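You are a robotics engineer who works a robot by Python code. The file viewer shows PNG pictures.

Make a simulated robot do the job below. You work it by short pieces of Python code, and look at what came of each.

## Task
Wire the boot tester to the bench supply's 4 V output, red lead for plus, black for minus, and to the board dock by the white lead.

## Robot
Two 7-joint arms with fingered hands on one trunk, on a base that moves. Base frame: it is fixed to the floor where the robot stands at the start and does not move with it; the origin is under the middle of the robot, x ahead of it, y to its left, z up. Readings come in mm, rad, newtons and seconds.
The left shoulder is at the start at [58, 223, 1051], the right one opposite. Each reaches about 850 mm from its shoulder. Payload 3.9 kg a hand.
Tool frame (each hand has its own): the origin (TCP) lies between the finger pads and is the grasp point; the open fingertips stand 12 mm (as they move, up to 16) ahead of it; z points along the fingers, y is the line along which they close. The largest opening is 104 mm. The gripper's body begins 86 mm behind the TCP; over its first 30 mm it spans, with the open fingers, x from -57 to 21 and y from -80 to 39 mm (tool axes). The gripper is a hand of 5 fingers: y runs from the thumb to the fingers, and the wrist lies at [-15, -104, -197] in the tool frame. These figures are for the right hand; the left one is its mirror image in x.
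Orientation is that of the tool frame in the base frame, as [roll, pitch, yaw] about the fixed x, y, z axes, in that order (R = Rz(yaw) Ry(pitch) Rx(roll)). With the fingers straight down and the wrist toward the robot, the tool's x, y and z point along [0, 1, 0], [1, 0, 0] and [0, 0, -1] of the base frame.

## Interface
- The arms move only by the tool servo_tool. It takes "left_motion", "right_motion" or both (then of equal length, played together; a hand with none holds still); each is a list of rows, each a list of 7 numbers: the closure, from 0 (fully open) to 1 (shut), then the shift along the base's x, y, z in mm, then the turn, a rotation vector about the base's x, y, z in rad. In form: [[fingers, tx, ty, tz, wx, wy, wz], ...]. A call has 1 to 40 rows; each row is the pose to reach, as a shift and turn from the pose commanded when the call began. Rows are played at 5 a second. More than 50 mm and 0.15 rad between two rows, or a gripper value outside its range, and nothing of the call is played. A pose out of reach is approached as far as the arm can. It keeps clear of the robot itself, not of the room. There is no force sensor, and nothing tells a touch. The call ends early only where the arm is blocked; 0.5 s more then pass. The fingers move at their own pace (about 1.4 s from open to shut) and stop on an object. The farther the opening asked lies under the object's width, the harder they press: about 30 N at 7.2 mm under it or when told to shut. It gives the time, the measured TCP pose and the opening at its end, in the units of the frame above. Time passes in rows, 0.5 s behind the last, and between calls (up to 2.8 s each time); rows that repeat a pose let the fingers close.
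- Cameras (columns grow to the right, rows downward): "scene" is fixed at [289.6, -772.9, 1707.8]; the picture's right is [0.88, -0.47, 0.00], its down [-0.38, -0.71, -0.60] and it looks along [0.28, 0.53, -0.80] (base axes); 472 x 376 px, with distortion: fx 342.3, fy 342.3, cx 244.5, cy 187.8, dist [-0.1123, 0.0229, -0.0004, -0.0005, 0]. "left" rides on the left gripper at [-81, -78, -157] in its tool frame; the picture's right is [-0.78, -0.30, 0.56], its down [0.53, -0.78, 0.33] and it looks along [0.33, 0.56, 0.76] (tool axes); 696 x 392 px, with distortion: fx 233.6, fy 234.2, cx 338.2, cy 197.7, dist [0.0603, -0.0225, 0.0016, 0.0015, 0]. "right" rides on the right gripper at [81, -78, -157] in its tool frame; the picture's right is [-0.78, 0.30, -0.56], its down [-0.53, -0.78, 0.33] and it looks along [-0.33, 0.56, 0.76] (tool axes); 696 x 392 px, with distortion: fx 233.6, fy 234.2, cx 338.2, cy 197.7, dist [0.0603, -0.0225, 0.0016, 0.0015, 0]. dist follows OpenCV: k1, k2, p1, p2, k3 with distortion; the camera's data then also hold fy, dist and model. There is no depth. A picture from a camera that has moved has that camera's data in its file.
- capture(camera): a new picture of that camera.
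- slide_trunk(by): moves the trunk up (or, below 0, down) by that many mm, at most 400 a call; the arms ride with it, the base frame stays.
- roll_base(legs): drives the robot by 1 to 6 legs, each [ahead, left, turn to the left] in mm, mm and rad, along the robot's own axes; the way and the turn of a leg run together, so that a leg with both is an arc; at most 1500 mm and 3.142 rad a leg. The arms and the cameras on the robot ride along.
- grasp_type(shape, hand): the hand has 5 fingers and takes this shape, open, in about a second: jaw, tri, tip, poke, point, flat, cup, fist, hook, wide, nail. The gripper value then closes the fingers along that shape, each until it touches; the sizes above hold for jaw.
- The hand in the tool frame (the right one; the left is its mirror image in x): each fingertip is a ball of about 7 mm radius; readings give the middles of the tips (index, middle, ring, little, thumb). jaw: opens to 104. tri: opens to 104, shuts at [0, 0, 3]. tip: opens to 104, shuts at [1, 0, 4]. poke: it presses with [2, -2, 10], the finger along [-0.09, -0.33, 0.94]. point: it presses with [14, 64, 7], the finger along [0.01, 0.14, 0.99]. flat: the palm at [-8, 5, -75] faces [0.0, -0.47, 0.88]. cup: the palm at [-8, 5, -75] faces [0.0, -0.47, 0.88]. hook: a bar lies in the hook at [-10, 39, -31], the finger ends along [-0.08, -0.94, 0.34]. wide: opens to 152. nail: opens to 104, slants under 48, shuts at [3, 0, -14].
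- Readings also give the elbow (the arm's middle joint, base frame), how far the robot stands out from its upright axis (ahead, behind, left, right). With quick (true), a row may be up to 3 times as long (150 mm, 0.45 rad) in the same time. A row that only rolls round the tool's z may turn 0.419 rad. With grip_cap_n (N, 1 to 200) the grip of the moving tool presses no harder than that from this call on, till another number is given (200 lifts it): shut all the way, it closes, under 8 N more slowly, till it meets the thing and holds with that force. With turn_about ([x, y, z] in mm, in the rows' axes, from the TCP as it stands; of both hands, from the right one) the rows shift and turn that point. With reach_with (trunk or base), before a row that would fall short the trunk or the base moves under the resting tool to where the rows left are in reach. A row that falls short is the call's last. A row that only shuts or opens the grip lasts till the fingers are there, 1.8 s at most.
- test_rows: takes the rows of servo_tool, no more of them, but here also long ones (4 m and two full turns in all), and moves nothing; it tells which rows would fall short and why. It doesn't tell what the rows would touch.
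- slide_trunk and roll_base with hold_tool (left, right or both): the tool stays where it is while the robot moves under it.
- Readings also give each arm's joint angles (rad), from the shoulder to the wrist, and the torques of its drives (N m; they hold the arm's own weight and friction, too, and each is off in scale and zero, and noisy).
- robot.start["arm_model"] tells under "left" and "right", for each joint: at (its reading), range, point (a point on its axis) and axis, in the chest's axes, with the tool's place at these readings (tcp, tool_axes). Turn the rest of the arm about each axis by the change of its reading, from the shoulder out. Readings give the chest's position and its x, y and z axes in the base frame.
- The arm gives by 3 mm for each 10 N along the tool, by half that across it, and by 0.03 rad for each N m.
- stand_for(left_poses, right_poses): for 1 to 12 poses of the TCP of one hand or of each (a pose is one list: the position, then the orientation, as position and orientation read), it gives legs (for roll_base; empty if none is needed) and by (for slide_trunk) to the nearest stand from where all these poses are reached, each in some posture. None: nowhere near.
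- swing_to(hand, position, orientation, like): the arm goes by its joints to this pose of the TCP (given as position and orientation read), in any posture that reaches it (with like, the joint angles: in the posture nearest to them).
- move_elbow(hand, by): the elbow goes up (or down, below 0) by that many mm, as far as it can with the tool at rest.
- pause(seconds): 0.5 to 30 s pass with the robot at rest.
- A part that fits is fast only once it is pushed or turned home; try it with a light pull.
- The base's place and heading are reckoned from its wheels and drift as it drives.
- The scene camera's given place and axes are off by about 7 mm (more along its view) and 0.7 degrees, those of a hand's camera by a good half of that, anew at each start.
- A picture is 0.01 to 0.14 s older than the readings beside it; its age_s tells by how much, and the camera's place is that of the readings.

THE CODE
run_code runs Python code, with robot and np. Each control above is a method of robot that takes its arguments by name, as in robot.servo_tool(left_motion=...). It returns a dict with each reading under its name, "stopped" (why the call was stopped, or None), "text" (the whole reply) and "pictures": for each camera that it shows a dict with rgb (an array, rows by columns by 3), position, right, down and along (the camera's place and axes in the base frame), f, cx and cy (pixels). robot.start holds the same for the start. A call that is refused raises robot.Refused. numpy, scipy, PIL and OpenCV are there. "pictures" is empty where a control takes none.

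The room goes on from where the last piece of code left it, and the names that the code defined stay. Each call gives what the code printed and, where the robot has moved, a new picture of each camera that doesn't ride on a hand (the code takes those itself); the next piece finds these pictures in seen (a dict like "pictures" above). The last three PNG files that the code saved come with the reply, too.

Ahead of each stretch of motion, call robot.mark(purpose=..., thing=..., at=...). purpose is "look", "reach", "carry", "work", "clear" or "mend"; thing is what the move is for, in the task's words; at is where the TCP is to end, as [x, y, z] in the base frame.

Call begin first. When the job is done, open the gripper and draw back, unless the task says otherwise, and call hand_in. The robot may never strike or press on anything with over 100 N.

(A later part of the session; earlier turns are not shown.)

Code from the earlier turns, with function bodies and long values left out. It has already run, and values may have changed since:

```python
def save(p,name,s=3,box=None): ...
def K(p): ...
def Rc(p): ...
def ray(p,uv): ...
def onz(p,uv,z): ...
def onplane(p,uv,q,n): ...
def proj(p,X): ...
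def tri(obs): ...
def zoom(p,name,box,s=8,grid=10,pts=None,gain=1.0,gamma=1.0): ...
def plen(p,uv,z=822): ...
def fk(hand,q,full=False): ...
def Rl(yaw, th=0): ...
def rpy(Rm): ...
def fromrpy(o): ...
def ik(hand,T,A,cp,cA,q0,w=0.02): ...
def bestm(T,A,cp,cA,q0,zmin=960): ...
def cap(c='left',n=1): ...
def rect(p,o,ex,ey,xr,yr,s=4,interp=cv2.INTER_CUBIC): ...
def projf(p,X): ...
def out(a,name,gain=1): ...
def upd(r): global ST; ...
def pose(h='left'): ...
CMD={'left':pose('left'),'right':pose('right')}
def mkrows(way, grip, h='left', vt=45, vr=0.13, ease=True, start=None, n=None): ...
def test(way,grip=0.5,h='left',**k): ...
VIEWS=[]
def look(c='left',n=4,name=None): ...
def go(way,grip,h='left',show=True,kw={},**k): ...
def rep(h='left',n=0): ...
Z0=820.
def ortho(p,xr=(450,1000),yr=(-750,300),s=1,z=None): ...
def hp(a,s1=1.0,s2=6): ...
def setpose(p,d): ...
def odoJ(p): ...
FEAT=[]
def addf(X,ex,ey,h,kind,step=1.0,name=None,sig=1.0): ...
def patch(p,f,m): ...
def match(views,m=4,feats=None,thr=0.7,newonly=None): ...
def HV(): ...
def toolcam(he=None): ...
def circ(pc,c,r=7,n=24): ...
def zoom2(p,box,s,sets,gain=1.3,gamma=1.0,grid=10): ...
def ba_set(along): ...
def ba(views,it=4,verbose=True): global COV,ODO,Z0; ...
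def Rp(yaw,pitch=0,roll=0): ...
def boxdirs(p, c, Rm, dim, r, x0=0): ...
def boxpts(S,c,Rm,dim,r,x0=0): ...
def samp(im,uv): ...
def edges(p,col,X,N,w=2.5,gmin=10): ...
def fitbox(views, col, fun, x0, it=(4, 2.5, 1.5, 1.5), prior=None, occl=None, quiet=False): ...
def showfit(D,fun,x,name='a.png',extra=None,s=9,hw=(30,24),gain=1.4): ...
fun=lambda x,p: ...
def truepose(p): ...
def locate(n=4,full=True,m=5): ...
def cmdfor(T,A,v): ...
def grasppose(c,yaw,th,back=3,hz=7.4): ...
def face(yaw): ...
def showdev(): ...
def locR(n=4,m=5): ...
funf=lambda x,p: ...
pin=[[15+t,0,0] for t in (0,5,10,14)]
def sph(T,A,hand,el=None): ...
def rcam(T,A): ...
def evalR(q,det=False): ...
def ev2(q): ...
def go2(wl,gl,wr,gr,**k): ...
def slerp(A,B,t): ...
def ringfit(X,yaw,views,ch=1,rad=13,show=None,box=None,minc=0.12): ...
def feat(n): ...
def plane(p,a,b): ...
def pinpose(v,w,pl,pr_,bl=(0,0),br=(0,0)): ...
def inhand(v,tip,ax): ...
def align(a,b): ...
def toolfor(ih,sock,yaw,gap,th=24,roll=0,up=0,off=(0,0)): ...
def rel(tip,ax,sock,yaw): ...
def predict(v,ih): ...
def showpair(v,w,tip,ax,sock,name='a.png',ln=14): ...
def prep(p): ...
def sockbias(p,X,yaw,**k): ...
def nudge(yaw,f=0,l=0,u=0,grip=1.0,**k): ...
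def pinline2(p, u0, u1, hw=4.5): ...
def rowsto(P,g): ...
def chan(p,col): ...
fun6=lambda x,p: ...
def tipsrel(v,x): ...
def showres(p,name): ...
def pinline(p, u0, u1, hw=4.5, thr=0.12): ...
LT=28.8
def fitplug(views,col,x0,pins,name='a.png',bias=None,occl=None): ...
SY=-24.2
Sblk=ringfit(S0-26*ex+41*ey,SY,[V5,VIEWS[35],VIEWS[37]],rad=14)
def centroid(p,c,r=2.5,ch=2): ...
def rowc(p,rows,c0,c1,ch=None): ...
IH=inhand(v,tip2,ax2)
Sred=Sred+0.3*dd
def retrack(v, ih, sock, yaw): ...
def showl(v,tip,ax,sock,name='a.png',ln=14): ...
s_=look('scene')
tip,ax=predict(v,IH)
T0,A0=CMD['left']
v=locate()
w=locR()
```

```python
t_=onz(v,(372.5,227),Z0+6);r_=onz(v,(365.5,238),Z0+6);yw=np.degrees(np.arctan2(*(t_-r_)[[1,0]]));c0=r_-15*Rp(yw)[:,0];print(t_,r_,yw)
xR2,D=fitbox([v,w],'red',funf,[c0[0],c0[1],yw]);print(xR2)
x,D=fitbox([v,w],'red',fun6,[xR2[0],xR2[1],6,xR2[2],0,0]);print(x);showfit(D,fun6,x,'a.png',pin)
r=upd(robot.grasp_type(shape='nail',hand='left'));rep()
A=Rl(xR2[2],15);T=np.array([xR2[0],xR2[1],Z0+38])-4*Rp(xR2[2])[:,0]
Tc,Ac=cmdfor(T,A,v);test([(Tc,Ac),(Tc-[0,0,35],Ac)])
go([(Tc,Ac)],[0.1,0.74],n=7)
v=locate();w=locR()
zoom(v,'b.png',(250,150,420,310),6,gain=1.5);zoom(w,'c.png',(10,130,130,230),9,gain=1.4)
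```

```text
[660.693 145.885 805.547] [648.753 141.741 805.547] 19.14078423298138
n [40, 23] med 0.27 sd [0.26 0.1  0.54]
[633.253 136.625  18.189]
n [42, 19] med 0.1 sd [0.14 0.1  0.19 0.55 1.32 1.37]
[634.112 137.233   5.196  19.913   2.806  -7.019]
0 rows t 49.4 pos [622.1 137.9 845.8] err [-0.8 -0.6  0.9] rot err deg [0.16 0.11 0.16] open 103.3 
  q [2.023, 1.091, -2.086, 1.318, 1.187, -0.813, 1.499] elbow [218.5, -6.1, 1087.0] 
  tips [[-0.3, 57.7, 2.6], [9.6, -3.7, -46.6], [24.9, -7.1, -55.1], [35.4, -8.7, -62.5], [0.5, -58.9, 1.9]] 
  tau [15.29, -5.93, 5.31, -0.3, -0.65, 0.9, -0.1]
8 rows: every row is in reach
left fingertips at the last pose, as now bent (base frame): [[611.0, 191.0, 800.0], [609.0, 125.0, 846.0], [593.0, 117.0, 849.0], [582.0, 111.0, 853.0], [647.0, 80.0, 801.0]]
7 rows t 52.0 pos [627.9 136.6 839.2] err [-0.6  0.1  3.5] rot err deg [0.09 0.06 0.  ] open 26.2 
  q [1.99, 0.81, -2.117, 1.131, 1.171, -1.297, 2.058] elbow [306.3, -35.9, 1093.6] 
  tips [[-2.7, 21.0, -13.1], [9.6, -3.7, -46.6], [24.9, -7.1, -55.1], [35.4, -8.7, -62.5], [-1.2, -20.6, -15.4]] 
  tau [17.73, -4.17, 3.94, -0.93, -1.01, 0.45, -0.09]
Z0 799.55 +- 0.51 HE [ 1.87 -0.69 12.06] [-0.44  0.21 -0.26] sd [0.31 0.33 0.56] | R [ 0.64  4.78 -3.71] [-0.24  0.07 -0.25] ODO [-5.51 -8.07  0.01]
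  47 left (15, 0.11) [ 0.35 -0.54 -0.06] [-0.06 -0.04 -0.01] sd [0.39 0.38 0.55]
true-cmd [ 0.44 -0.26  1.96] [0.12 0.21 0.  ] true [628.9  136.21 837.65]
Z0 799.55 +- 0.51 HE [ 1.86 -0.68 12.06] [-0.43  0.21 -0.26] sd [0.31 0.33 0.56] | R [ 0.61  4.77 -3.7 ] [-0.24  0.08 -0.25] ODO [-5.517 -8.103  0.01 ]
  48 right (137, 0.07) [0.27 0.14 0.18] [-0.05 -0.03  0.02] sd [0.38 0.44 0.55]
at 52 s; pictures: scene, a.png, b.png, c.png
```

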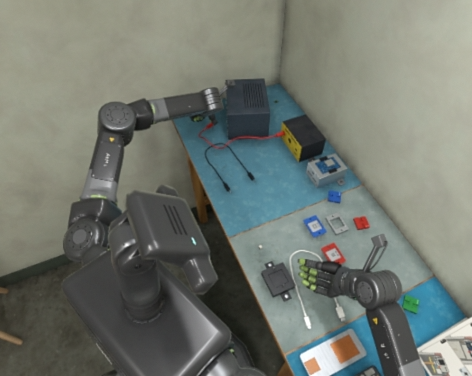

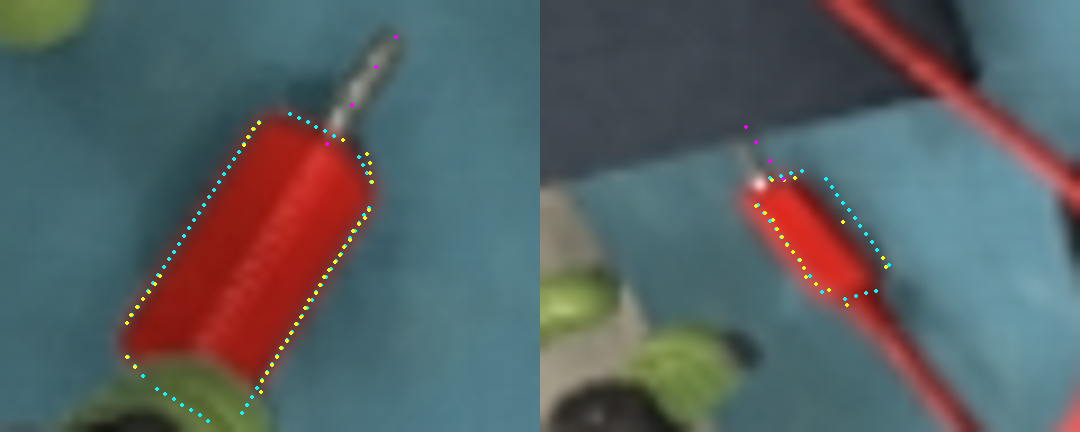

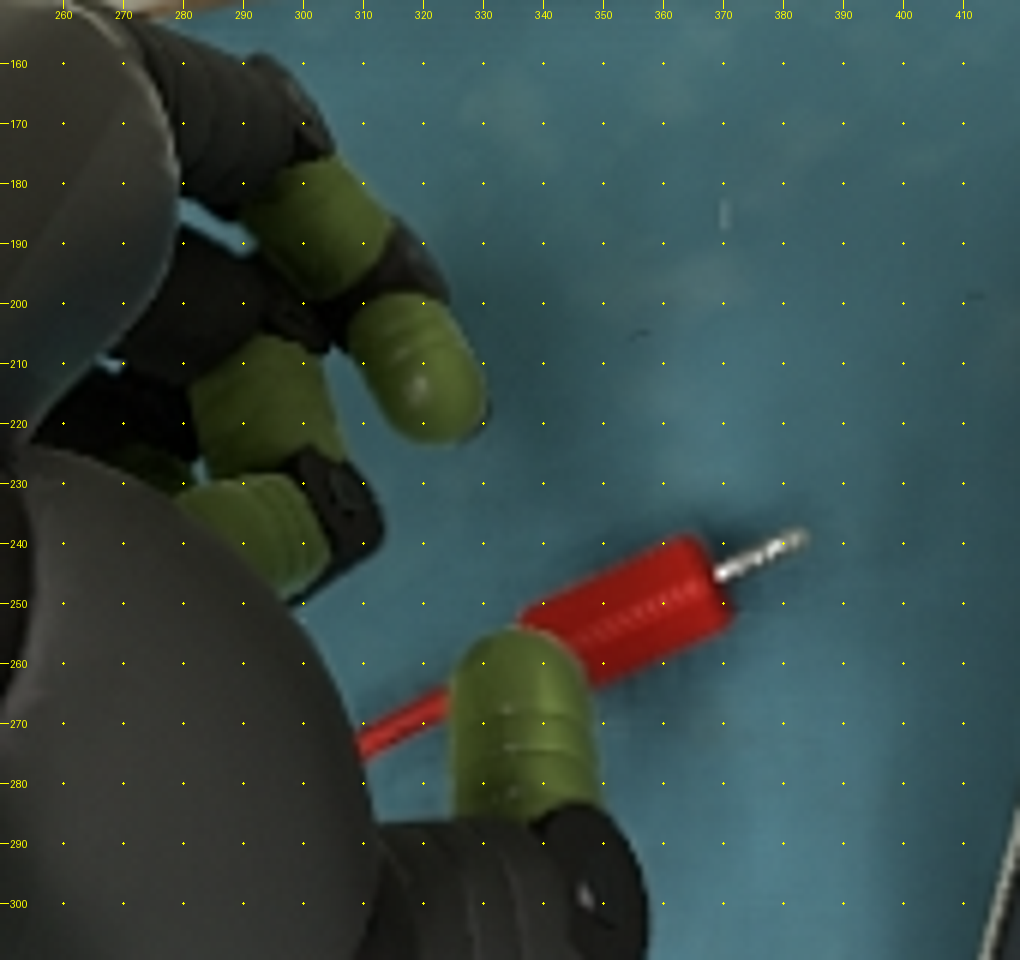

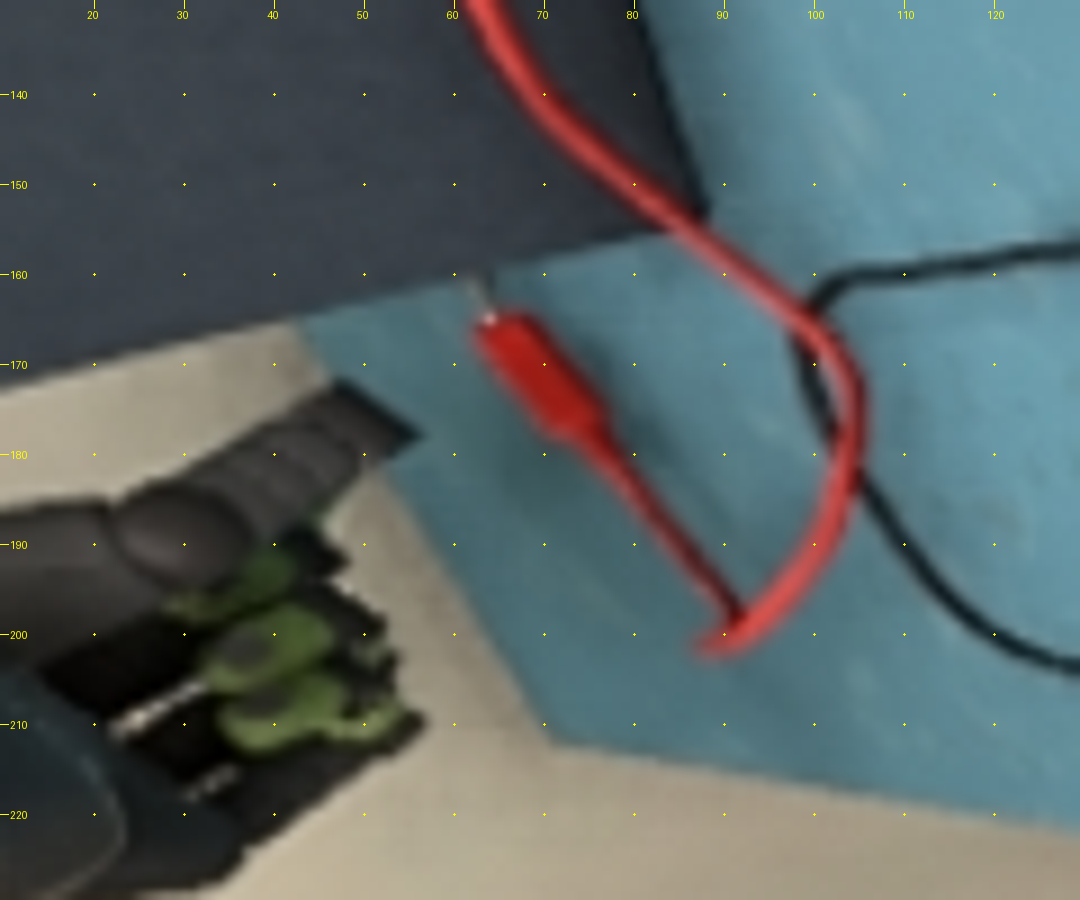

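```python
print(tri([(VIEWS[45],np.array([372.8,226.5])),(v,np.array([384,238.5])),(w,np.array([61.5,160]))]),tri([(VIEWS[45],np.array([365.8,238])),(v,np.array([369,245.5])),(w,np.array([64.3,165.3]))]),Z0)
for r0 in (-30,0,25,45):
    x,D=fitbox([VIEWS[45],v,w],'red',fun6,[634,135.5,8.5,20,0,r0],it=(2,1.5,1.5,1.5));print(x)
    if r0==25: xs=x;showfit(D,fun6,x,'a.png',pin)
```

```text
(array([660.2, 146. , 806.3]), [[-0.7, 0.4], [-0.3, 0.3], [-0.4, -0.5]]) (array([648. , 140.5, 808.8]), [[-0.4, 0.2], [0.3, 0.2], [-0.1, -0.1]]) 799.5540627440869
n [40, 20, 23] med 0.13 sd [0.15 0.11 0.21 0.56 1.31 1.12]
[633.743 136.806   6.447  20.901   4.414  -5.126]
n [43, 19, 21] med 0.1 sd [0.19 0.12 0.19 0.48 1.08 1.11]
[633.653 135.989   8.696  18.934  -1.904  -2.575]
n [45, 19, 16] med 0.09 sd [0.16 0.1  0.17 0.47 1.06 1.02]
[633.58  135.986   9.152  18.836  -1.395  38.584]
n [45, 18, 16] med 0.1 sd [0.15 0.1  0.16 0.47 1.04 1.03]
[633.501 135.949   9.198  18.814  -1.37   38.62 ]
at 52 s; pictures: a.png
```

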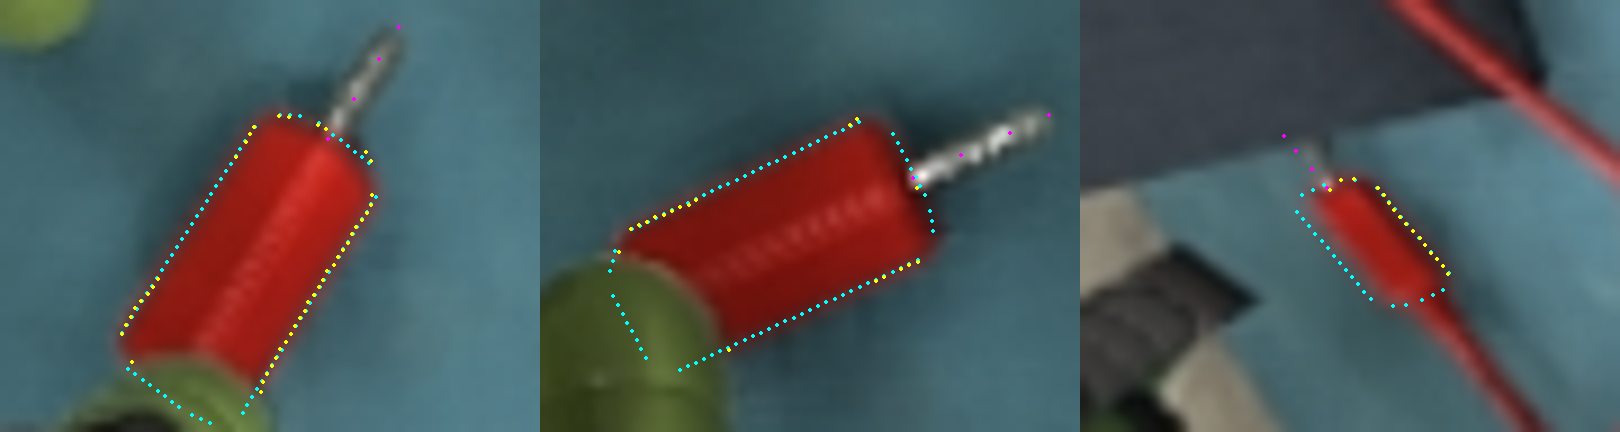

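```python
TIP=np.array([-2.2,0,-14.2])
xR2=np.array([633.6,136.4,19.5])
T,A=grasppose(xR2,19.5,17,back=3,hz=9.0);print(T)
Tc,Ac=cmdfor(T,A,v)
go([(Tc,Ac)],0.74,vt=10)
v=locate();w=locR();tipsrel(v,xR2)
zoom(v,'b.png',(270,180,400,310),7,gain=1.7);zoom(w,'c.png',(30,140,130,230),9,gain=1.4)
```

```text
[632.702 136.082 794.331]
5 rows t 53.3 pos [631.5 135.3 794.7] err [-0.7 -1.   2.3] rot err deg [-0.02  0.01 -0.15] open 26.1 
  q [1.913, 0.794, -2.143, 1.124, 1.143, -1.216, 2.173] elbow [313.1, -37.0, 1076.6] 
  tips [[-2.7, 21.0, -13.1], [9.6, -3.7, -46.6], [24.9, -7.1, -55.1], [35.4, -8.7, -62.5], [-1.2, -20.6, -15.4]] 
  tau [18.13, -3.49, 3.97, -0.42, -0.96, 0.35, -0.1]
Z0 799.64 +- 0.51 HE [ 1.94 -0.69 12.03] [-0.43  0.21 -0.25] sd [0.3  0.32 0.55] | R [ 0.58  4.74 -3.72] [-0.24  0.08 -0.25] ODO [-5.399 -8.181  0.011]
  49 left (8, 0.06) [ 0.25  0.65 -0.61] [-0.01 -0.02 -0.03] sd [0.47 0.46 0.7 ]
true-cmd [-0.19 -1.05  1.62] [-0.06 -0.01 -0.16] true [632.04 135.29 793.99]
Z0 799.64 +- 0.5 HE [ 1.94 -0.68 12.03] [-0.43  0.21 -0.25] sd [0.3  0.32 0.55] | R [ 0.55  4.73 -3.71] [-0.24  0.08 -0.25] ODO [-5.398 -8.197  0.011]
  50 right (139, 0.06) [0.28 0.18 0.18] [-0.05 -0.02  0.02] sd [0.37 0.44 0.54]
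tips rel plug (ahead,left,height) [array([-3. , 20.5,  7.6]), array([ -5.3, -21. ,   9.5])]
at 53 s; pictures: scene, b.png, c.png
```

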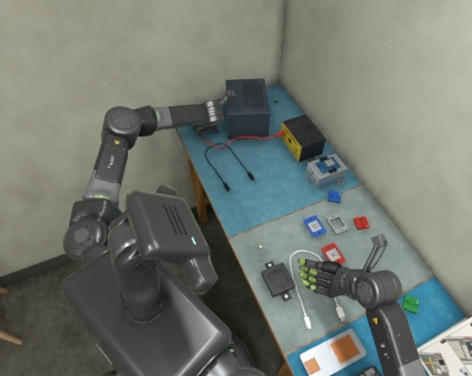

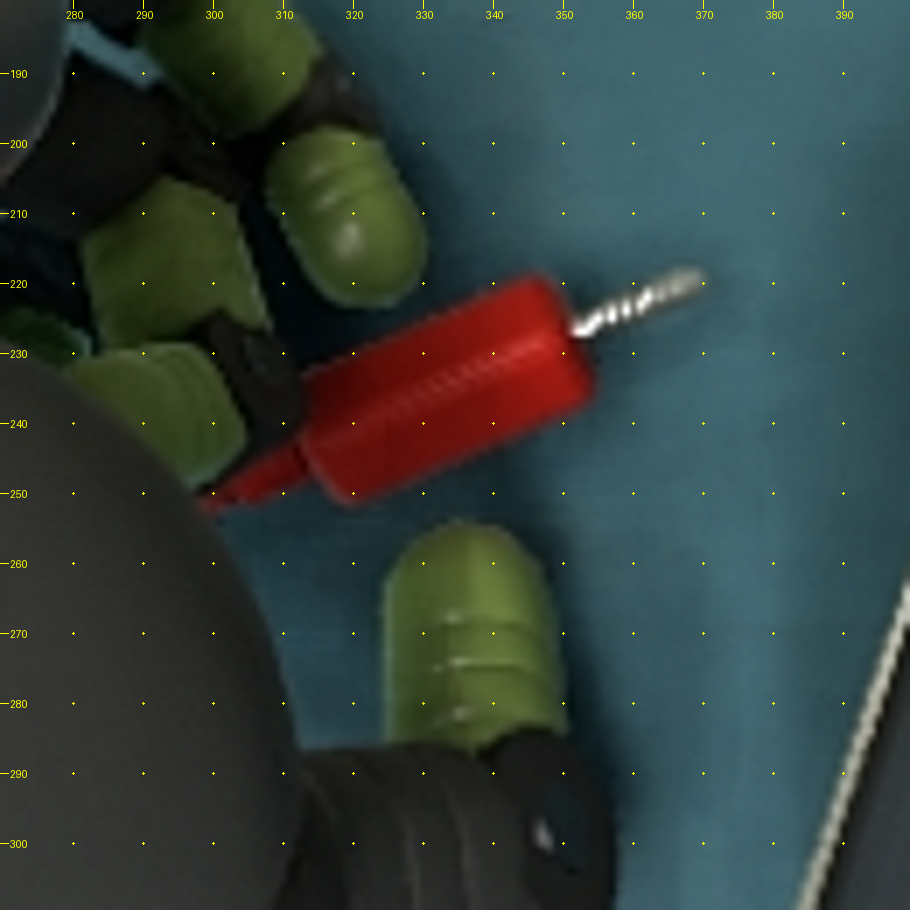

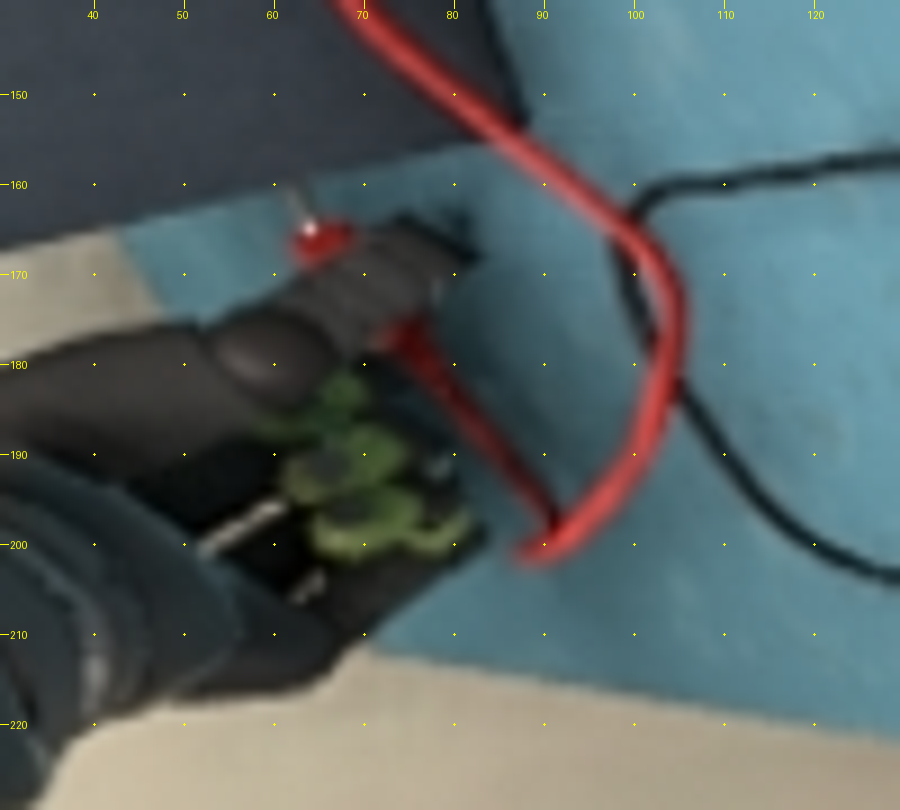

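```python
def rowsto(P,g,**kw):
    T0,A0=CMD['left'];rows=[[float(gg)]+[float(x) for x in (np.array(p)-T0)]+[0,0,0] for p,gg in zip(P,g)]
    r=upd(robot.servo_tool(left_motion=rows,**kw));CMD['left']=(np.array(P[-1],float),A0)
    if r['stopped']:print('STOPPED',r['stopped'])
    rep('left',len(rows))
T0,A0=CMD['left'];M=Rp(19.5)
rowsto([T0+M@[0.8,0.2,-1.2]]*4,[0.8,0.88,1,1],grip_cap_n=20)
v=locate();tipsrel(v,xR2);vg=v
a=zoom2(vg,(290,195,390,285),8,[],gain=1.7);a.save('a.png')
```

```text
4 rows t 54.6 pos [630.7 135.3 793.9] err [-2.2 -1.5  2.7] rot err deg [-0.02  0.01 -0.15] open 7.7 
  q [1.909, 0.791, -2.142, 1.115, 1.145, -1.215, 2.169] elbow [315.0, -35.4, 1075.8] 
  tips [[-4.6, 9.2, -14.2], [9.6, -3.7, -46.6], [25.7, -6.9, -56.1], [36.6, -9.0, -62.5], [-3.0, -14.3, -15.7]] 
  tau [17.09, -4.32, 3.65, -1.56, -0.91, 0.35, -0.03]
Z0 799.74 +- 0.5 HE [ 2.   -0.68 11.95] [-0.43  0.21 -0.26] sd [0.3  0.32 0.55] | R [ 0.56  4.74 -3.77] [-0.24  0.08 -0.25] ODO [-5.301 -8.28   0.011]
  51 left (12, 0.07) [ 0.59  0.54 -0.12] [ 0.01 -0.02  0.03] sd [0.45 0.44 0.66]
true-cmd [-0.38 -1.54  2.58] [-0.07 -0.02 -0.18] true [632.54 135.25 793.76]
tips rel plug (ahead,left,height) [array([-1.1,  8.5,  8.9]), array([ -3.2, -15. ,  10. ])]
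at 55 s; pictures: scene, a.png
```

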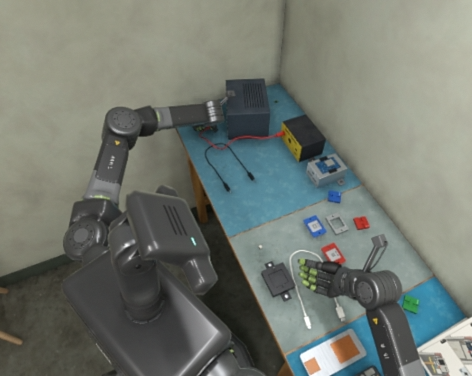

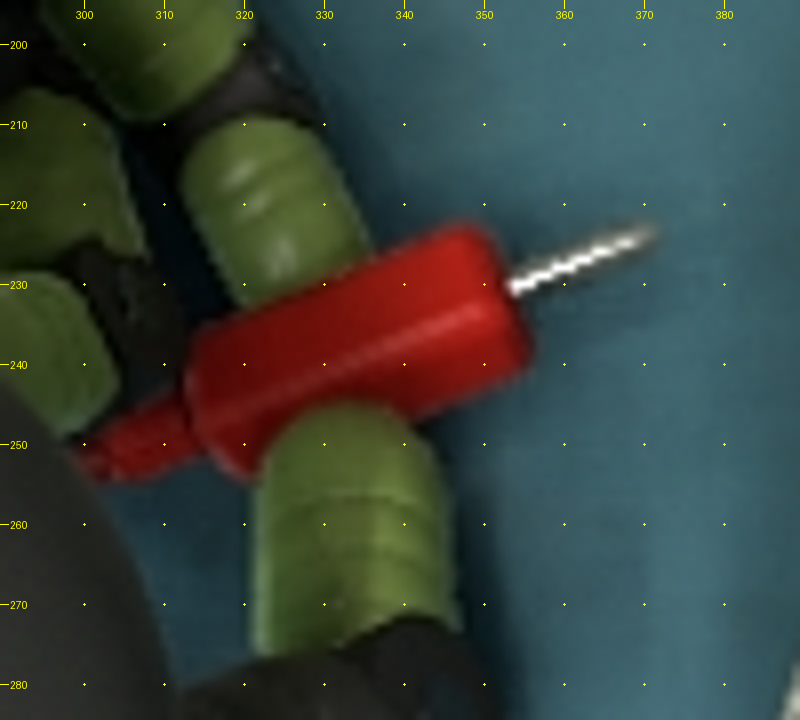

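```python
pl=pinline(vg,(353,230.5),(372,223.2));t_=onz(vg,pl['end'],Z0+7.5);r_=onz(vg,pl['pts'][0],Z0+7.5);IH=inhand(vg,t_,(t_-r_)/np.linalg.norm(t_-r_));print(IH)
T,A=toolfor(IH,Sred,SY,37,th=17);print(T)
Tc,Ac=cmdfor(T,A,vg);T0,A0=CMD['left']
robot.mark(purpose='carry',thing='red lead',at=(T+51*Rp(SY)[:,0]).round().tolist())
go([(T0+[-1,0,14],slerp(A0,Ac,.08)),(Tc+[-2,1,-3],slerp(A0,Ac,.7)),(Tc,Ac)],1.0,vt=12,vr=0.11)
v=locate();w=locR()
tip,ax=predict(v,IH);rel(tip,ax,Sred,SY);showpair(v,w,tip,ax,Sred)
```

```text
(array([-33.317,  -2.949,  -3.82 ]), array([-0.954, -0.063,  0.294]))
[629.513 133.632 828.203]
8 rows t 57.4 pos [628.6 134.6 827.9] err [-1.3 -0.6  2.3] rot err deg [ 0.28 -0.12  0.05] open 7.8 
  q [1.958, 1.038, -2.065, 1.269, 1.183, -0.822, 1.445] elbow [235.7, -9.7, 1084.5] 
  tips [[-4.6, 9.2, -14.2], [8.3, -1.8, -58.7], [24.9, -4.9, -65.6], [37.5, -4.8, -71.2], [-2.8, -12.3, -15.0]] 
  tau [16.79, -4.82, 5.35, -0.72, -0.53, 0.75, -0.17]
Z0 799.72 +- 0.5 HE [ 2.01 -0.69 11.89] [-0.43  0.22 -0.25] sd [0.3  0.32 0.54] | R [ 0.62  4.78 -3.85] [-0.24  0.08 -0.25] ODO [-5.345 -8.21   0.011]
  52 left (30, 0.11) [ 0.02 -0.96 -0.08] [-0.01  0.02 -0.05] sd [0.34 0.35 0.53]
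true-cmd [ 0.29 -2.13  2.09] [ 0.25 -0.1  -0.02] true [630.18 133.05 827.71]
Z0 799.73 +- 0.5 HE [ 2.02 -0.7  11.91] [-0.43  0.22 -0.25] sd [0.3  0.32 0.54] | R [ 0.58  4.75 -3.84] [-0.23  0.09 -0.25] ODO [-5.338 -8.211  0.011]
  53 right (137, 0.05) [0.26 0.17 0.16] [-0.04 -0.03  0.02] sd [0.37 0.43 0.54]
tip rel socket (ahead,left,up) [-36.11  -0.24  -0.54] yaw 0.2 up -0.1
at 57 s; pictures: scene, a.png
```

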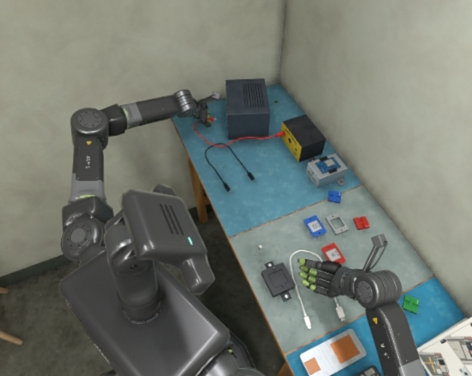

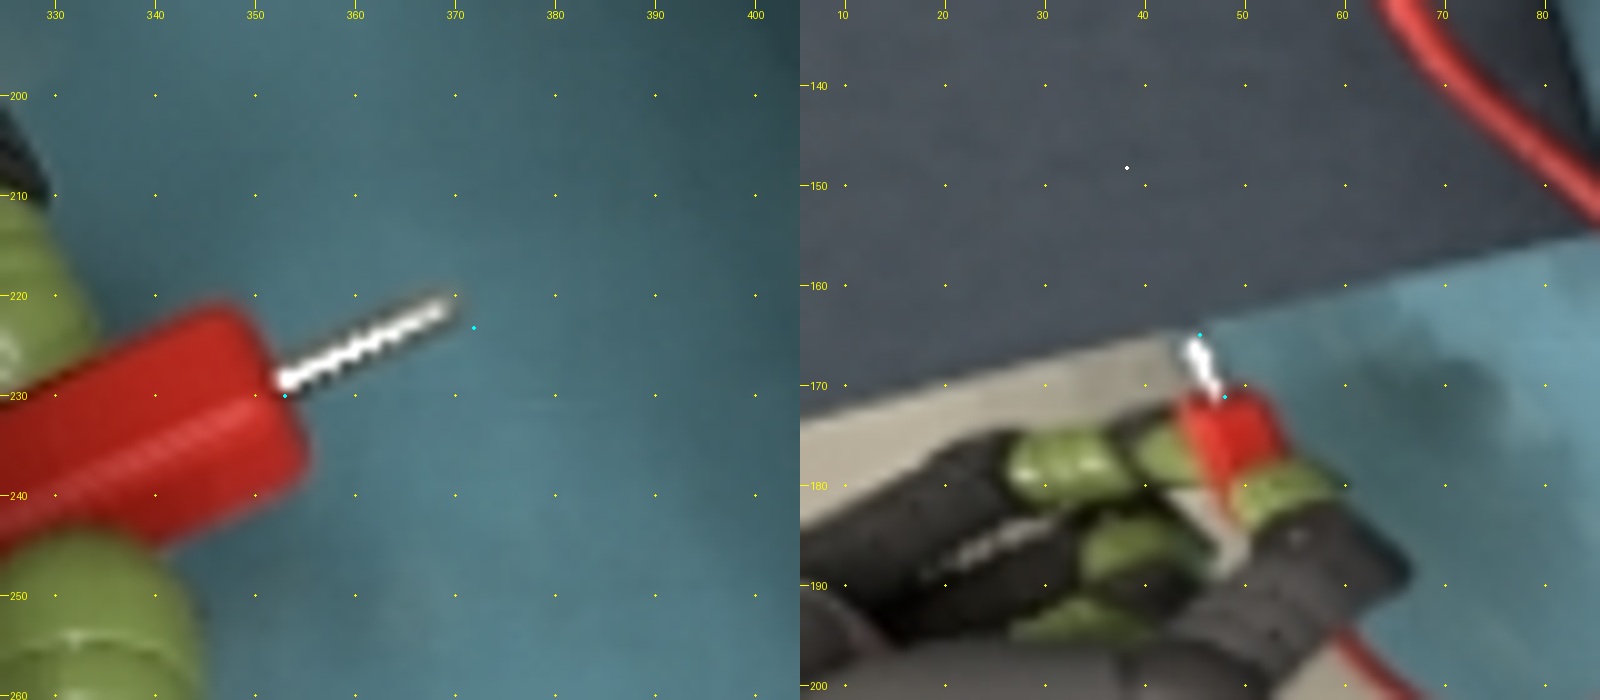

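```python
pl=pinline(v,(352,229),(370.3,220.3));print(pl['end'],pl['w'])
print(np.asarray(w['rgb'])[162:173,40:52,0].round())
rc=rowc(w,range(166,171),42,50,0);print(rc)
k=np.polyfit(rc[:,1],rc[:,0],1);pr_=dict(pts=rc,end=np.array([np.polyval(k,164.8),164.8]))
t1,a1=pinpose(v,w,pl,pr_);rel(t1,a1,Sred,SY)
tip2,ax2,x=fitplug([v,w],'red',np.r_[t1-LT*ax,SY+3,0,-8],[pl,pr_]);rel(tip2,ax2,Sred,SY)
Sred2=ringfit(Sred,SY,[p for p in HV() if p['id'] in(5,35,37,43,45,52)],show='b.png',rad=14);Sblk=ringfit(Sblk,SY,[p for p in HV() if p['id'] in(5,35,37,43,45,52)],rad=14);print(Sred)
for f in FEAT:
    if f['name'] in('S4','SV','St','Sred','Sblk') and len(f['obs'])>1: print(f['name'],(Rp(SY).T@(f['X']-Sred2)).round(2),len(f['obs']))
print((Rp(SY).T@(Sblk-Sred2)).round(2))
```

```text
[370.559 220.145] 4.66051893012945
[[ 47.  46.  44.  44.  44.  45.  45.  43.  44.  43.  44.  45.]
 [ 46.  46.  44.  44.  42.  43.  46.  47.  47.  48.  51.  54.]
 [ 48.  49.  47.  46.  44.  45.  54.  62.  66.  64.  60.  59.]
 [ 59.  70.  70.  68.  66.  81.  56.  64.  62.  61.  60.  58.]
 [ 98.  96.  86.  71. 103. 199. 102.  62.  58.  60.  59.  60.]
 [104. 100.  92.  77. 114. 232. 211.  80.  58.  58.  60.  60.]
 [ 99.  98.  96.  82.  82. 142. 219.  84.  55.  58.  60.  59.]
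 [ 97.  99. 100.  92.  84. 115. 209. 102.  56.  63.  65.  63.]
 [101. 100. 102.  99.  98. 100. 139. 174.  83.  63.  68.  70.]
 [105. 100.  98. 103. 102.  85.  94. 159.  91.  74.  78.  77.]
 [ 76.  67.  64.  84. 112. 103.  99. 125. 105. 106. 108.  99.]]
[[ 45.033 166.   ]
 [ 45.371 167.   ]
 [ 45.766 168.   ]
 [ 45.974 169.   ]
 [ 46.459 170.   ]]
tip rel socket (ahead,left,up) [-36.21   2.25  -0.37] yaw 7.3 up -4.9
n [33, 18] med 0.08 sd [0.08 0.15 0.19 0.52 0.86 4.45 0.17 0.55 0.58]
[631.61 130.92 841.64 -18.81   0.01  -7.03  29.39  11.07  11.07] pin res 0.07
tip rel socket (ahead,left,up) [-36.14   2.11  -0.05] yaw 5.4 up -0.0
centre [690.95 104.58 842.13] h 42.4 [(5, [-0.0, 0.09], 8.8), (35, [0.04, 0.02], 9.1), (37, [0.01, -0.05], 9.0), (43, [0.02, -0.02], 9.0), (45, [0.01, 0.08], 9.0), (52, [-0.04, -0.02], 9.0)]
centre [673.87  66.48 842.04] h 42.31 [(5, [0.14, 0.12], 8.8), (35, [0.07, -0.09], 9.0), (37, [0.04, -0.01], 9.0), (43, [0.03, 0.09], 9.1), (45, [-0.09, -0.08], 9.0), (52, [-0.01, 0.01], 9.0)]
[690.966 104.899 841.683]
Sred [-0.29 -0.14  2.58] 3
Sblk [ -0.05 -41.11   1.74] 4
S4 [  0.25 -10.22  35.66] 5
SV [  0.17 -30.08  35.84] 5
St [ 0.31 -2.2  70.21] 5
St [ 0.23 17.48 70.36] 5
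St [ 0.26 37.33 70.31] 5
St [-0.2  61.33 70.72] 3
[  0.03 -41.76  -0.09]
at 57 s; pictures: a.png, b.png
```

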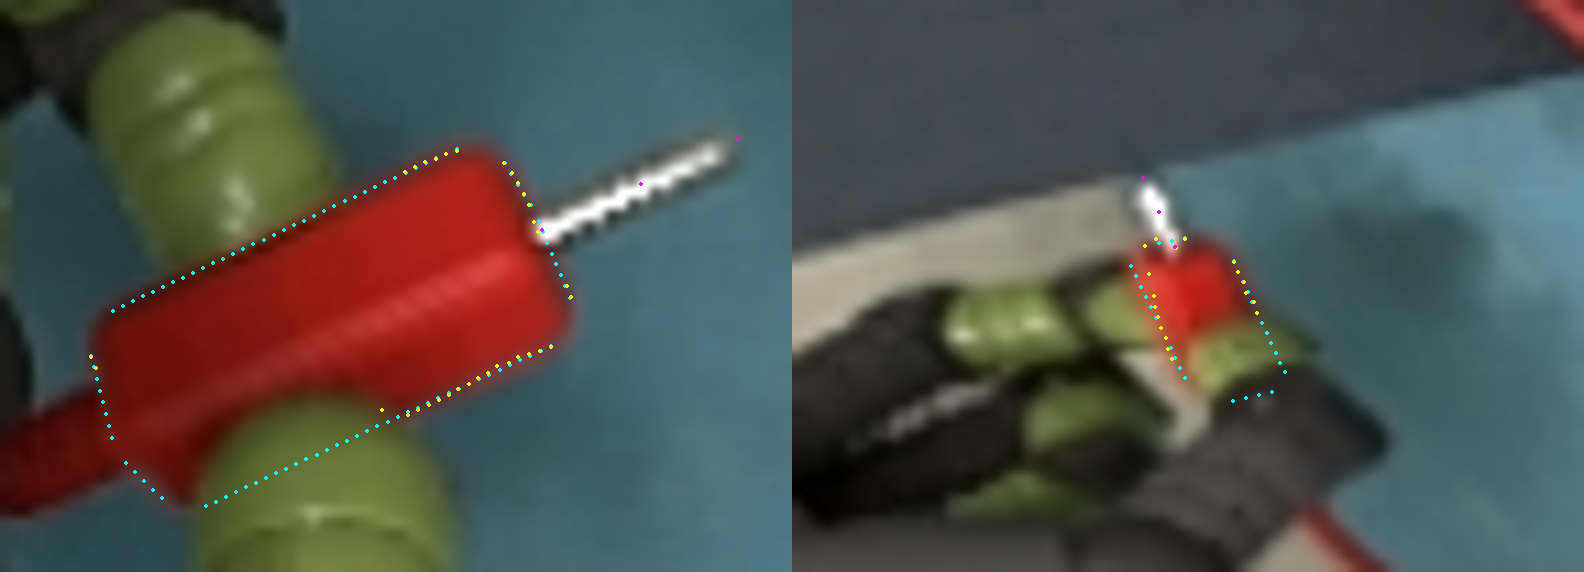

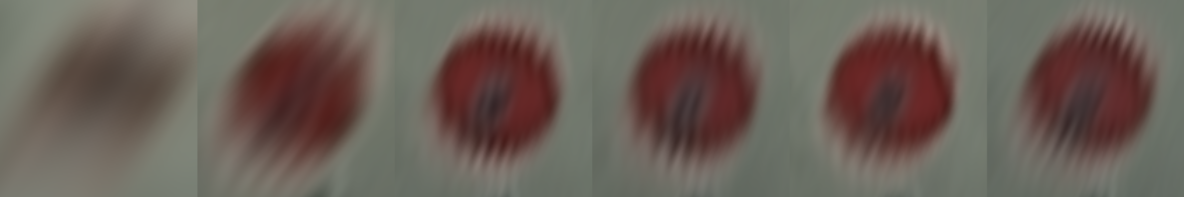

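```python
SV=[5,35,37,43,45,52]
def socks():
    global Sred,Sblk
    import io,contextlib
    with contextlib.redirect_stdout(io.StringIO()):
        Sred=ringfit(Sred,SY,[VIEWS[i] for i in SV],rad=14);Sblk=ringfit(Sblk,SY,[VIEWS[i] for i in SV],rad=14)
socks()
IH=inhand(v,(tip2*2+t1)/3,ax2)
T,A=toolfor(IH,Sred,SY,5,th=17);print(T)
Tc,Ac=cmdfor(T,A,v)
robot.mark(purpose='work',thing='red lead',at=(T+19*Rp(SY)[:,0]).round().tolist())
go([(Tc,Ac)],1.0,vt=9)
v=locate();socks()
tip,ax=predict(v,IH);rel(tip,ax,Sred,SY)
rel(*retrack(v,IH,Sred,SY),Sred,SY);showl(v,tip,ax,Sred)
```

```text
[658.898 120.551 828.292]
4 rows t 58.7 pos [657.7 121.8 827.6] err [-0.9 -0.9  1.4] rot err deg [-0.03  0.24 -0.02] open 7.8 
  q [1.977, 0.962, -2.094, 1.183, 1.316, -0.77, 1.302] elbow [259.3, -14.7, 1084.7] 
  tips [[-4.6, 9.2, -14.2], [8.3, -1.8, -58.7], [24.9, -4.9, -65.6], [37.5, -4.8, -71.2], [-2.8, -12.3, -15.0]] 
  tau [17.69, -5.83, 5.05, -0.45, -0.71, 0.85, -0.04]
Z0 799.74 +- 0.5 HE [ 2.03 -0.67 11.94] [-0.43  0.21 -0.25] sd [0.29 0.32 0.54] | R [ 0.55  4.74 -3.81] [-0.23  0.09 -0.25] ODO [-5.32  -8.274  0.011]
  54 left (19, 0.17) [-0.26  0.2  -0.65] [ 0.01  0.07 -0.04] sd [0.33 0.34 0.53]
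true-cmd [ 0.08 -1.64  1.85] [-0.    0.25 -0.11] true [658.66 121.04 828.07]
tip rel socket (ahead,left,up) [-5.4   0.41 -0.29] yaw -0.1 up -0.2
pixel shift [0.38 0.11] w 5.3
tip rel socket (ahead,left,up) [-5.19  0.21 -0.29] yaw 0.2 up -0.2
at 59 s; pictures: scene, a.png
```

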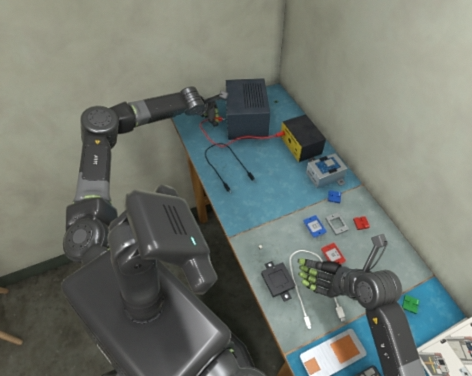

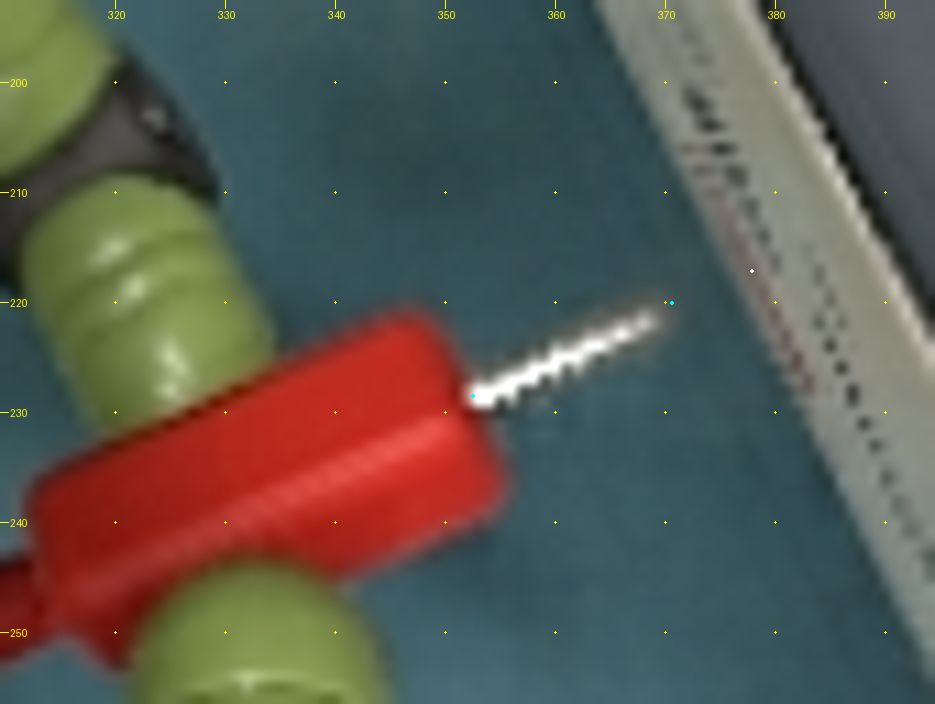

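```python
nudge(SY,4.4,-0.15,0,n=2)
v=locate();socks()
tip,ax=predict(v,IH);rel(tip,ax,Sred,SY);showl(v,tip,ax,Sred)
```

```text
2 rows t 59.6 pos [660.7 119.7 828.6] err [-1.8 -1.   2.4] rot err deg [-0.03  0.24 -0.02] open 7.8 
  q [1.972, 0.949, -2.091, 1.175, 1.316, -0.773, 1.307] elbow [266.2, -17.6, 1083.4] 
  tips [[-4.6, 9.2, -14.2], [8.3, -1.8, -58.7], [24.9, -4.9, -65.6], [37.5, -4.8, -71.2], [-2.8, -12.3, -15.0]] 
  tau [17.23, -5.51, 5.03, -0.57, -0.54, 0.78, -0.16]
Z0 799.72 +- 0.5 HE [ 2.05 -0.68 11.94] [-0.43  0.21 -0.25] sd [0.29 0.31 0.54] | R [ 0.57  4.73 -3.82] [-0.23  0.09 -0.25] ODO [-5.34  -8.262  0.011]
  55 left (19, 0.17) [-0.18 -0.46  0.14] [ 0.03 -0.15 -0.02] sd [0.33 0.34 0.53]
true-cmd [ 0.55 -2.02  1.9 ] [0.04 0.15 0.04] true [663.08 118.72 828.11]
tip rel socket (ahead,left,up) [-0.42  0.12 -0.19] yaw 0.0 up -0.1
at 60 s; pictures: scene, a.png
```

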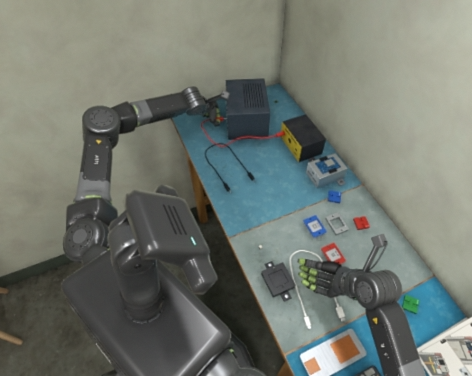

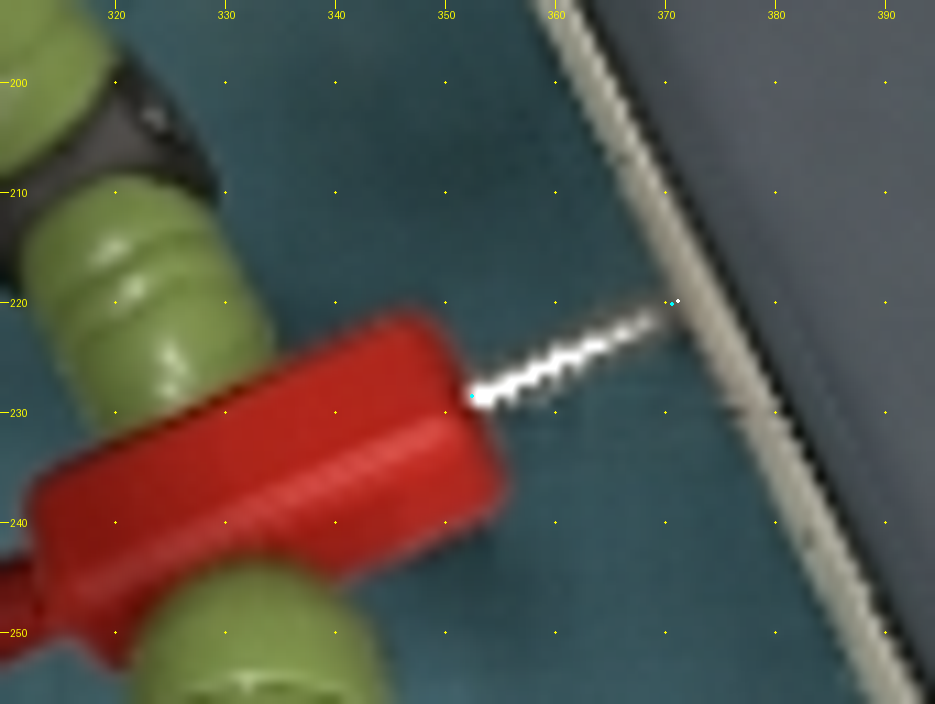

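```python
nudge(SY,4.2,0,0,n=2)
v=locate();socks()
tip,ax=predict(v,IH);rel(tip,ax,Sred,SY);showl(v,tip,ax,Sred)
```

```text
2 rows t 60.7 pos [665.2 118.3 827.2] err [-1.2 -0.7  1. ] rot err deg [-0.03  0.24 -0.02] open 7.6 
  q [1.967, 0.937, -2.086, 1.161, 1.321, -0.773, 1.304] elbow [267.5, -16.1, 1082.8] 
  tips [[-4.6, 9.2, -14.2], [8.3, -1.8, -58.7], [24.9, -4.9, -65.6], [37.5, -4.8, -71.2], [-2.8, -12.3, -15.0]] 
  tau [17.74, -5.26, 5.35, 0.16, -0.47, 1.2, -0.07]
Z0 799.73 +- 0.5 HE [ 2.05 -0.67 11.92] [-0.43  0.21 -0.25] sd [0.29 0.31 0.54] | R [ 0.58  4.75 -3.82] [-0.23  0.08 -0.25] ODO [-5.322 -8.264  0.011]
  56 left (17, 0.17) [-0.24  0.16  0.27] [0.   0.05 0.02] sd [0.32 0.34 0.53]
true-cmd [ 0.33 -1.15  2.11] [0.02 0.19 0.02] true [666.69 117.87 828.32]
tip rel socket (ahead,left,up) [3.2  0.81 0.03] yaw 0.0 up -0.2
at 61 s; pictures: scene, a.png
```

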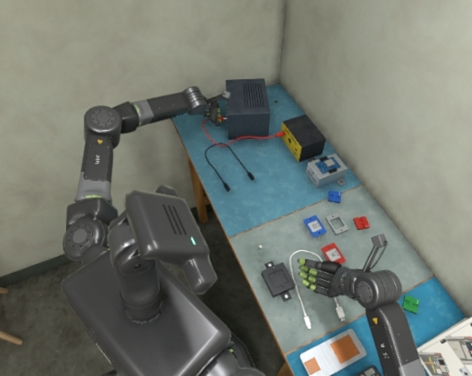

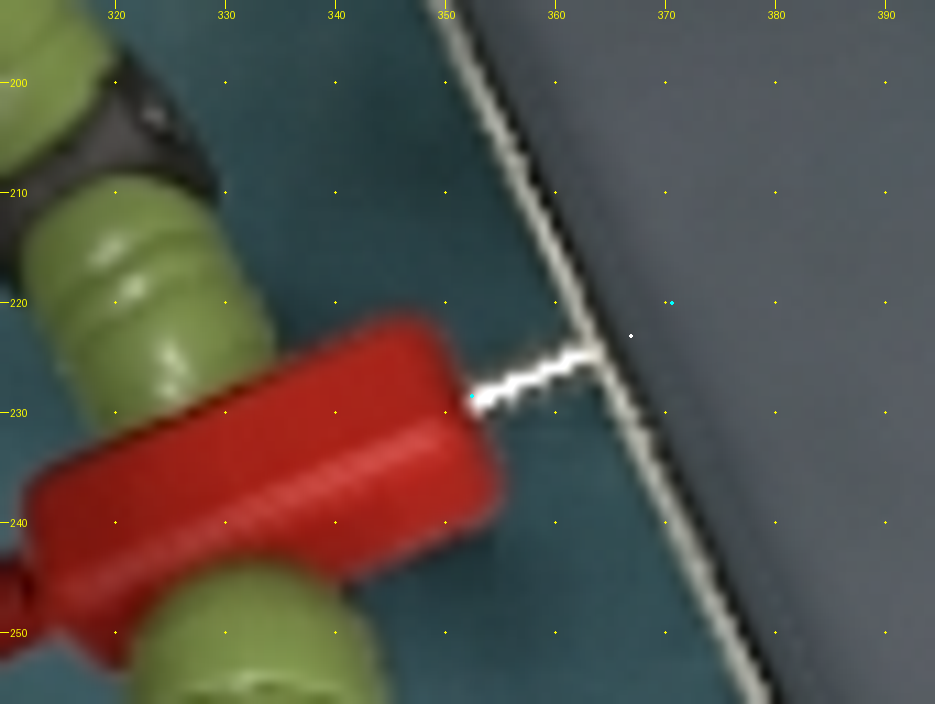

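```python
nudge(SY,10.5,-1.5,-0.6,n=4)
v=locate();socks()
tip,ax=predict(v,IH);rel(tip,ax,Sred,SY);showl(v,tip,ax,Sred)
```

```text
4 rows t 61.8 pos [671.5 114.7 825.5] err [-3.8  1.4 -0.1] rot err deg [-0.01  0.16  0.34] open 7.1 
  q [1.958, 0.918, -2.08, 1.15, 1.316, -0.78, 1.319] elbow [272.0, -21.3, 1084.3] 
  tips [[-4.6, 9.2, -14.2], [8.3, -1.8, -58.7], [24.4, -3.9, -65.0], [37.5, -4.8, -71.2], [-1.6, -12.0, -15.9]] 
  tau [17.99, -9.02, 6.96, 0.72, -0.19, 2.34, 0.06]
Z0 799.71 +- 0.5 HE [ 2.04 -0.7  11.98] [-0.43  0.2  -0.26] sd [0.29 0.31 0.54] | R [ 0.55  4.72 -3.8 ] [-0.23  0.09 -0.26] ODO [-5.406 -8.297  0.011]
  57 left (18, 0.18) [ 1.05 -0.07 -0.17] [-0.05  0.02 -0.04] sd [0.32 0.33 0.52]
true-cmd [-3.24  0.64  1.98] [-0.04  0.21  0.23] true [672.08 113.98 827.6 ]
tip rel socket (ahead,left,up) [ 9.77 -0.46 -0.62] yaw 0.2 up -0.2
at 62 s; pictures: scene, a.png
```

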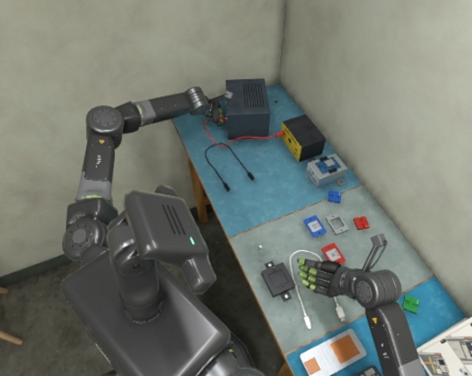

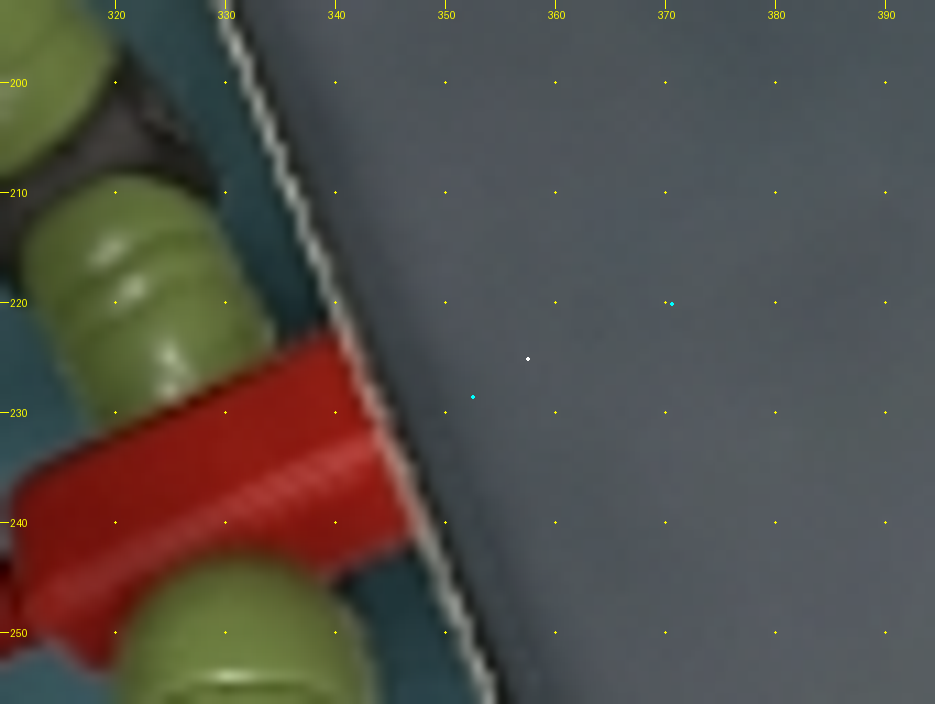

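```python
nudge(SY,9,0.2,0.2,n=4)
v=locate();w=locR();socks()
tip,ax=predict(v,IH);rel(tip,ax,Sred,SY)
zoom2(v,(285,195,365,270),10,[(projf(v,[Sred-30*Rp(SY)[:,0],Sred-30*Rp(SY)[:,0]+[0,0,6]]),(255,255,255))],gain=1.7).save('a.png')
print('supply vs mat',[(f['name'],(projf(w,f['X'])[0]-f['obs'][w['id']][0]).round(2).tolist()) for f in FEAT if f['name']=='Sside' and w['id'] in f['obs']])
zoom2(w,(15,120,115,210),9,[(projf(w,[Sred-30*Rp(SY)[:,0]]),(255,255,255))],gain=1.5).save('b.png')
```

```text
4 rows t 62.9 pos [678.5 113.3 826.9] err [-5.1  3.5  1.1] rot err deg [-0.01  0.16  0.4 ] open 5.8 
  q [1.948, 0.894, -2.073, 1.124, 1.323, -0.782, 1.319] elbow [278.6, -22.5, 1083.0] 
  tips [[-5.0, 9.4, -12.9], [8.3, -1.8, -58.7], [24.4, -3.9, -65.0], [37.5, -4.8, -71.2], [-1.0, -12.7, -16.4]] 
  tau [18.69, -11.18, 7.98, 1.2, 0.16, 2.78, 0.1]
Z0 799.71 +- 0.5 HE [ 2.   -0.72 12.02] [-0.43  0.2  -0.27] sd [0.29 0.31 0.54] | R [ 0.51  4.7  -3.77] [-0.24  0.09 -0.26] ODO [-5.492 -8.334  0.011]
  58 left (17, 0.13) [1.18 0.79 0.15] [-0.07 -0.14  0.05] sd [0.31 0.33 0.52]
true-cmd [-4.71  2.22  1.14] [-0.01  0.27  0.44] true [678.9  112.06 826.96]
Z0 799.77 +- 0.5 HE [ 1.99 -0.75 11.97] [-0.43  0.2  -0.27] sd [0.29 0.31 0.54] | R [ 0.54  4.63 -3.81] [-0.23  0.09 -0.27] ODO [-5.508 -8.32   0.011]
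  59 right (137, 0.08) [ 0.91 -0.53 -0.6 ] [-0.04 -0.02  0.03] sd [0.36 0.43 0.54]
tip rel socket (ahead,left,up) [16.9   0.75 -1.38] yaw 0.5 up -0.2
supply vs mat [('Sside', [-0.01, -0.0]), ('Sside', [0.0, -0.03]), ('Sside', [0.06, -0.05]), ('Sside', [0.05, -0.13]), ('Sside', [-0.04, -0.11]), ('Sside', [-0.12, 0.01])]
at 63 s; pictures: scene, a.png, b.png
```

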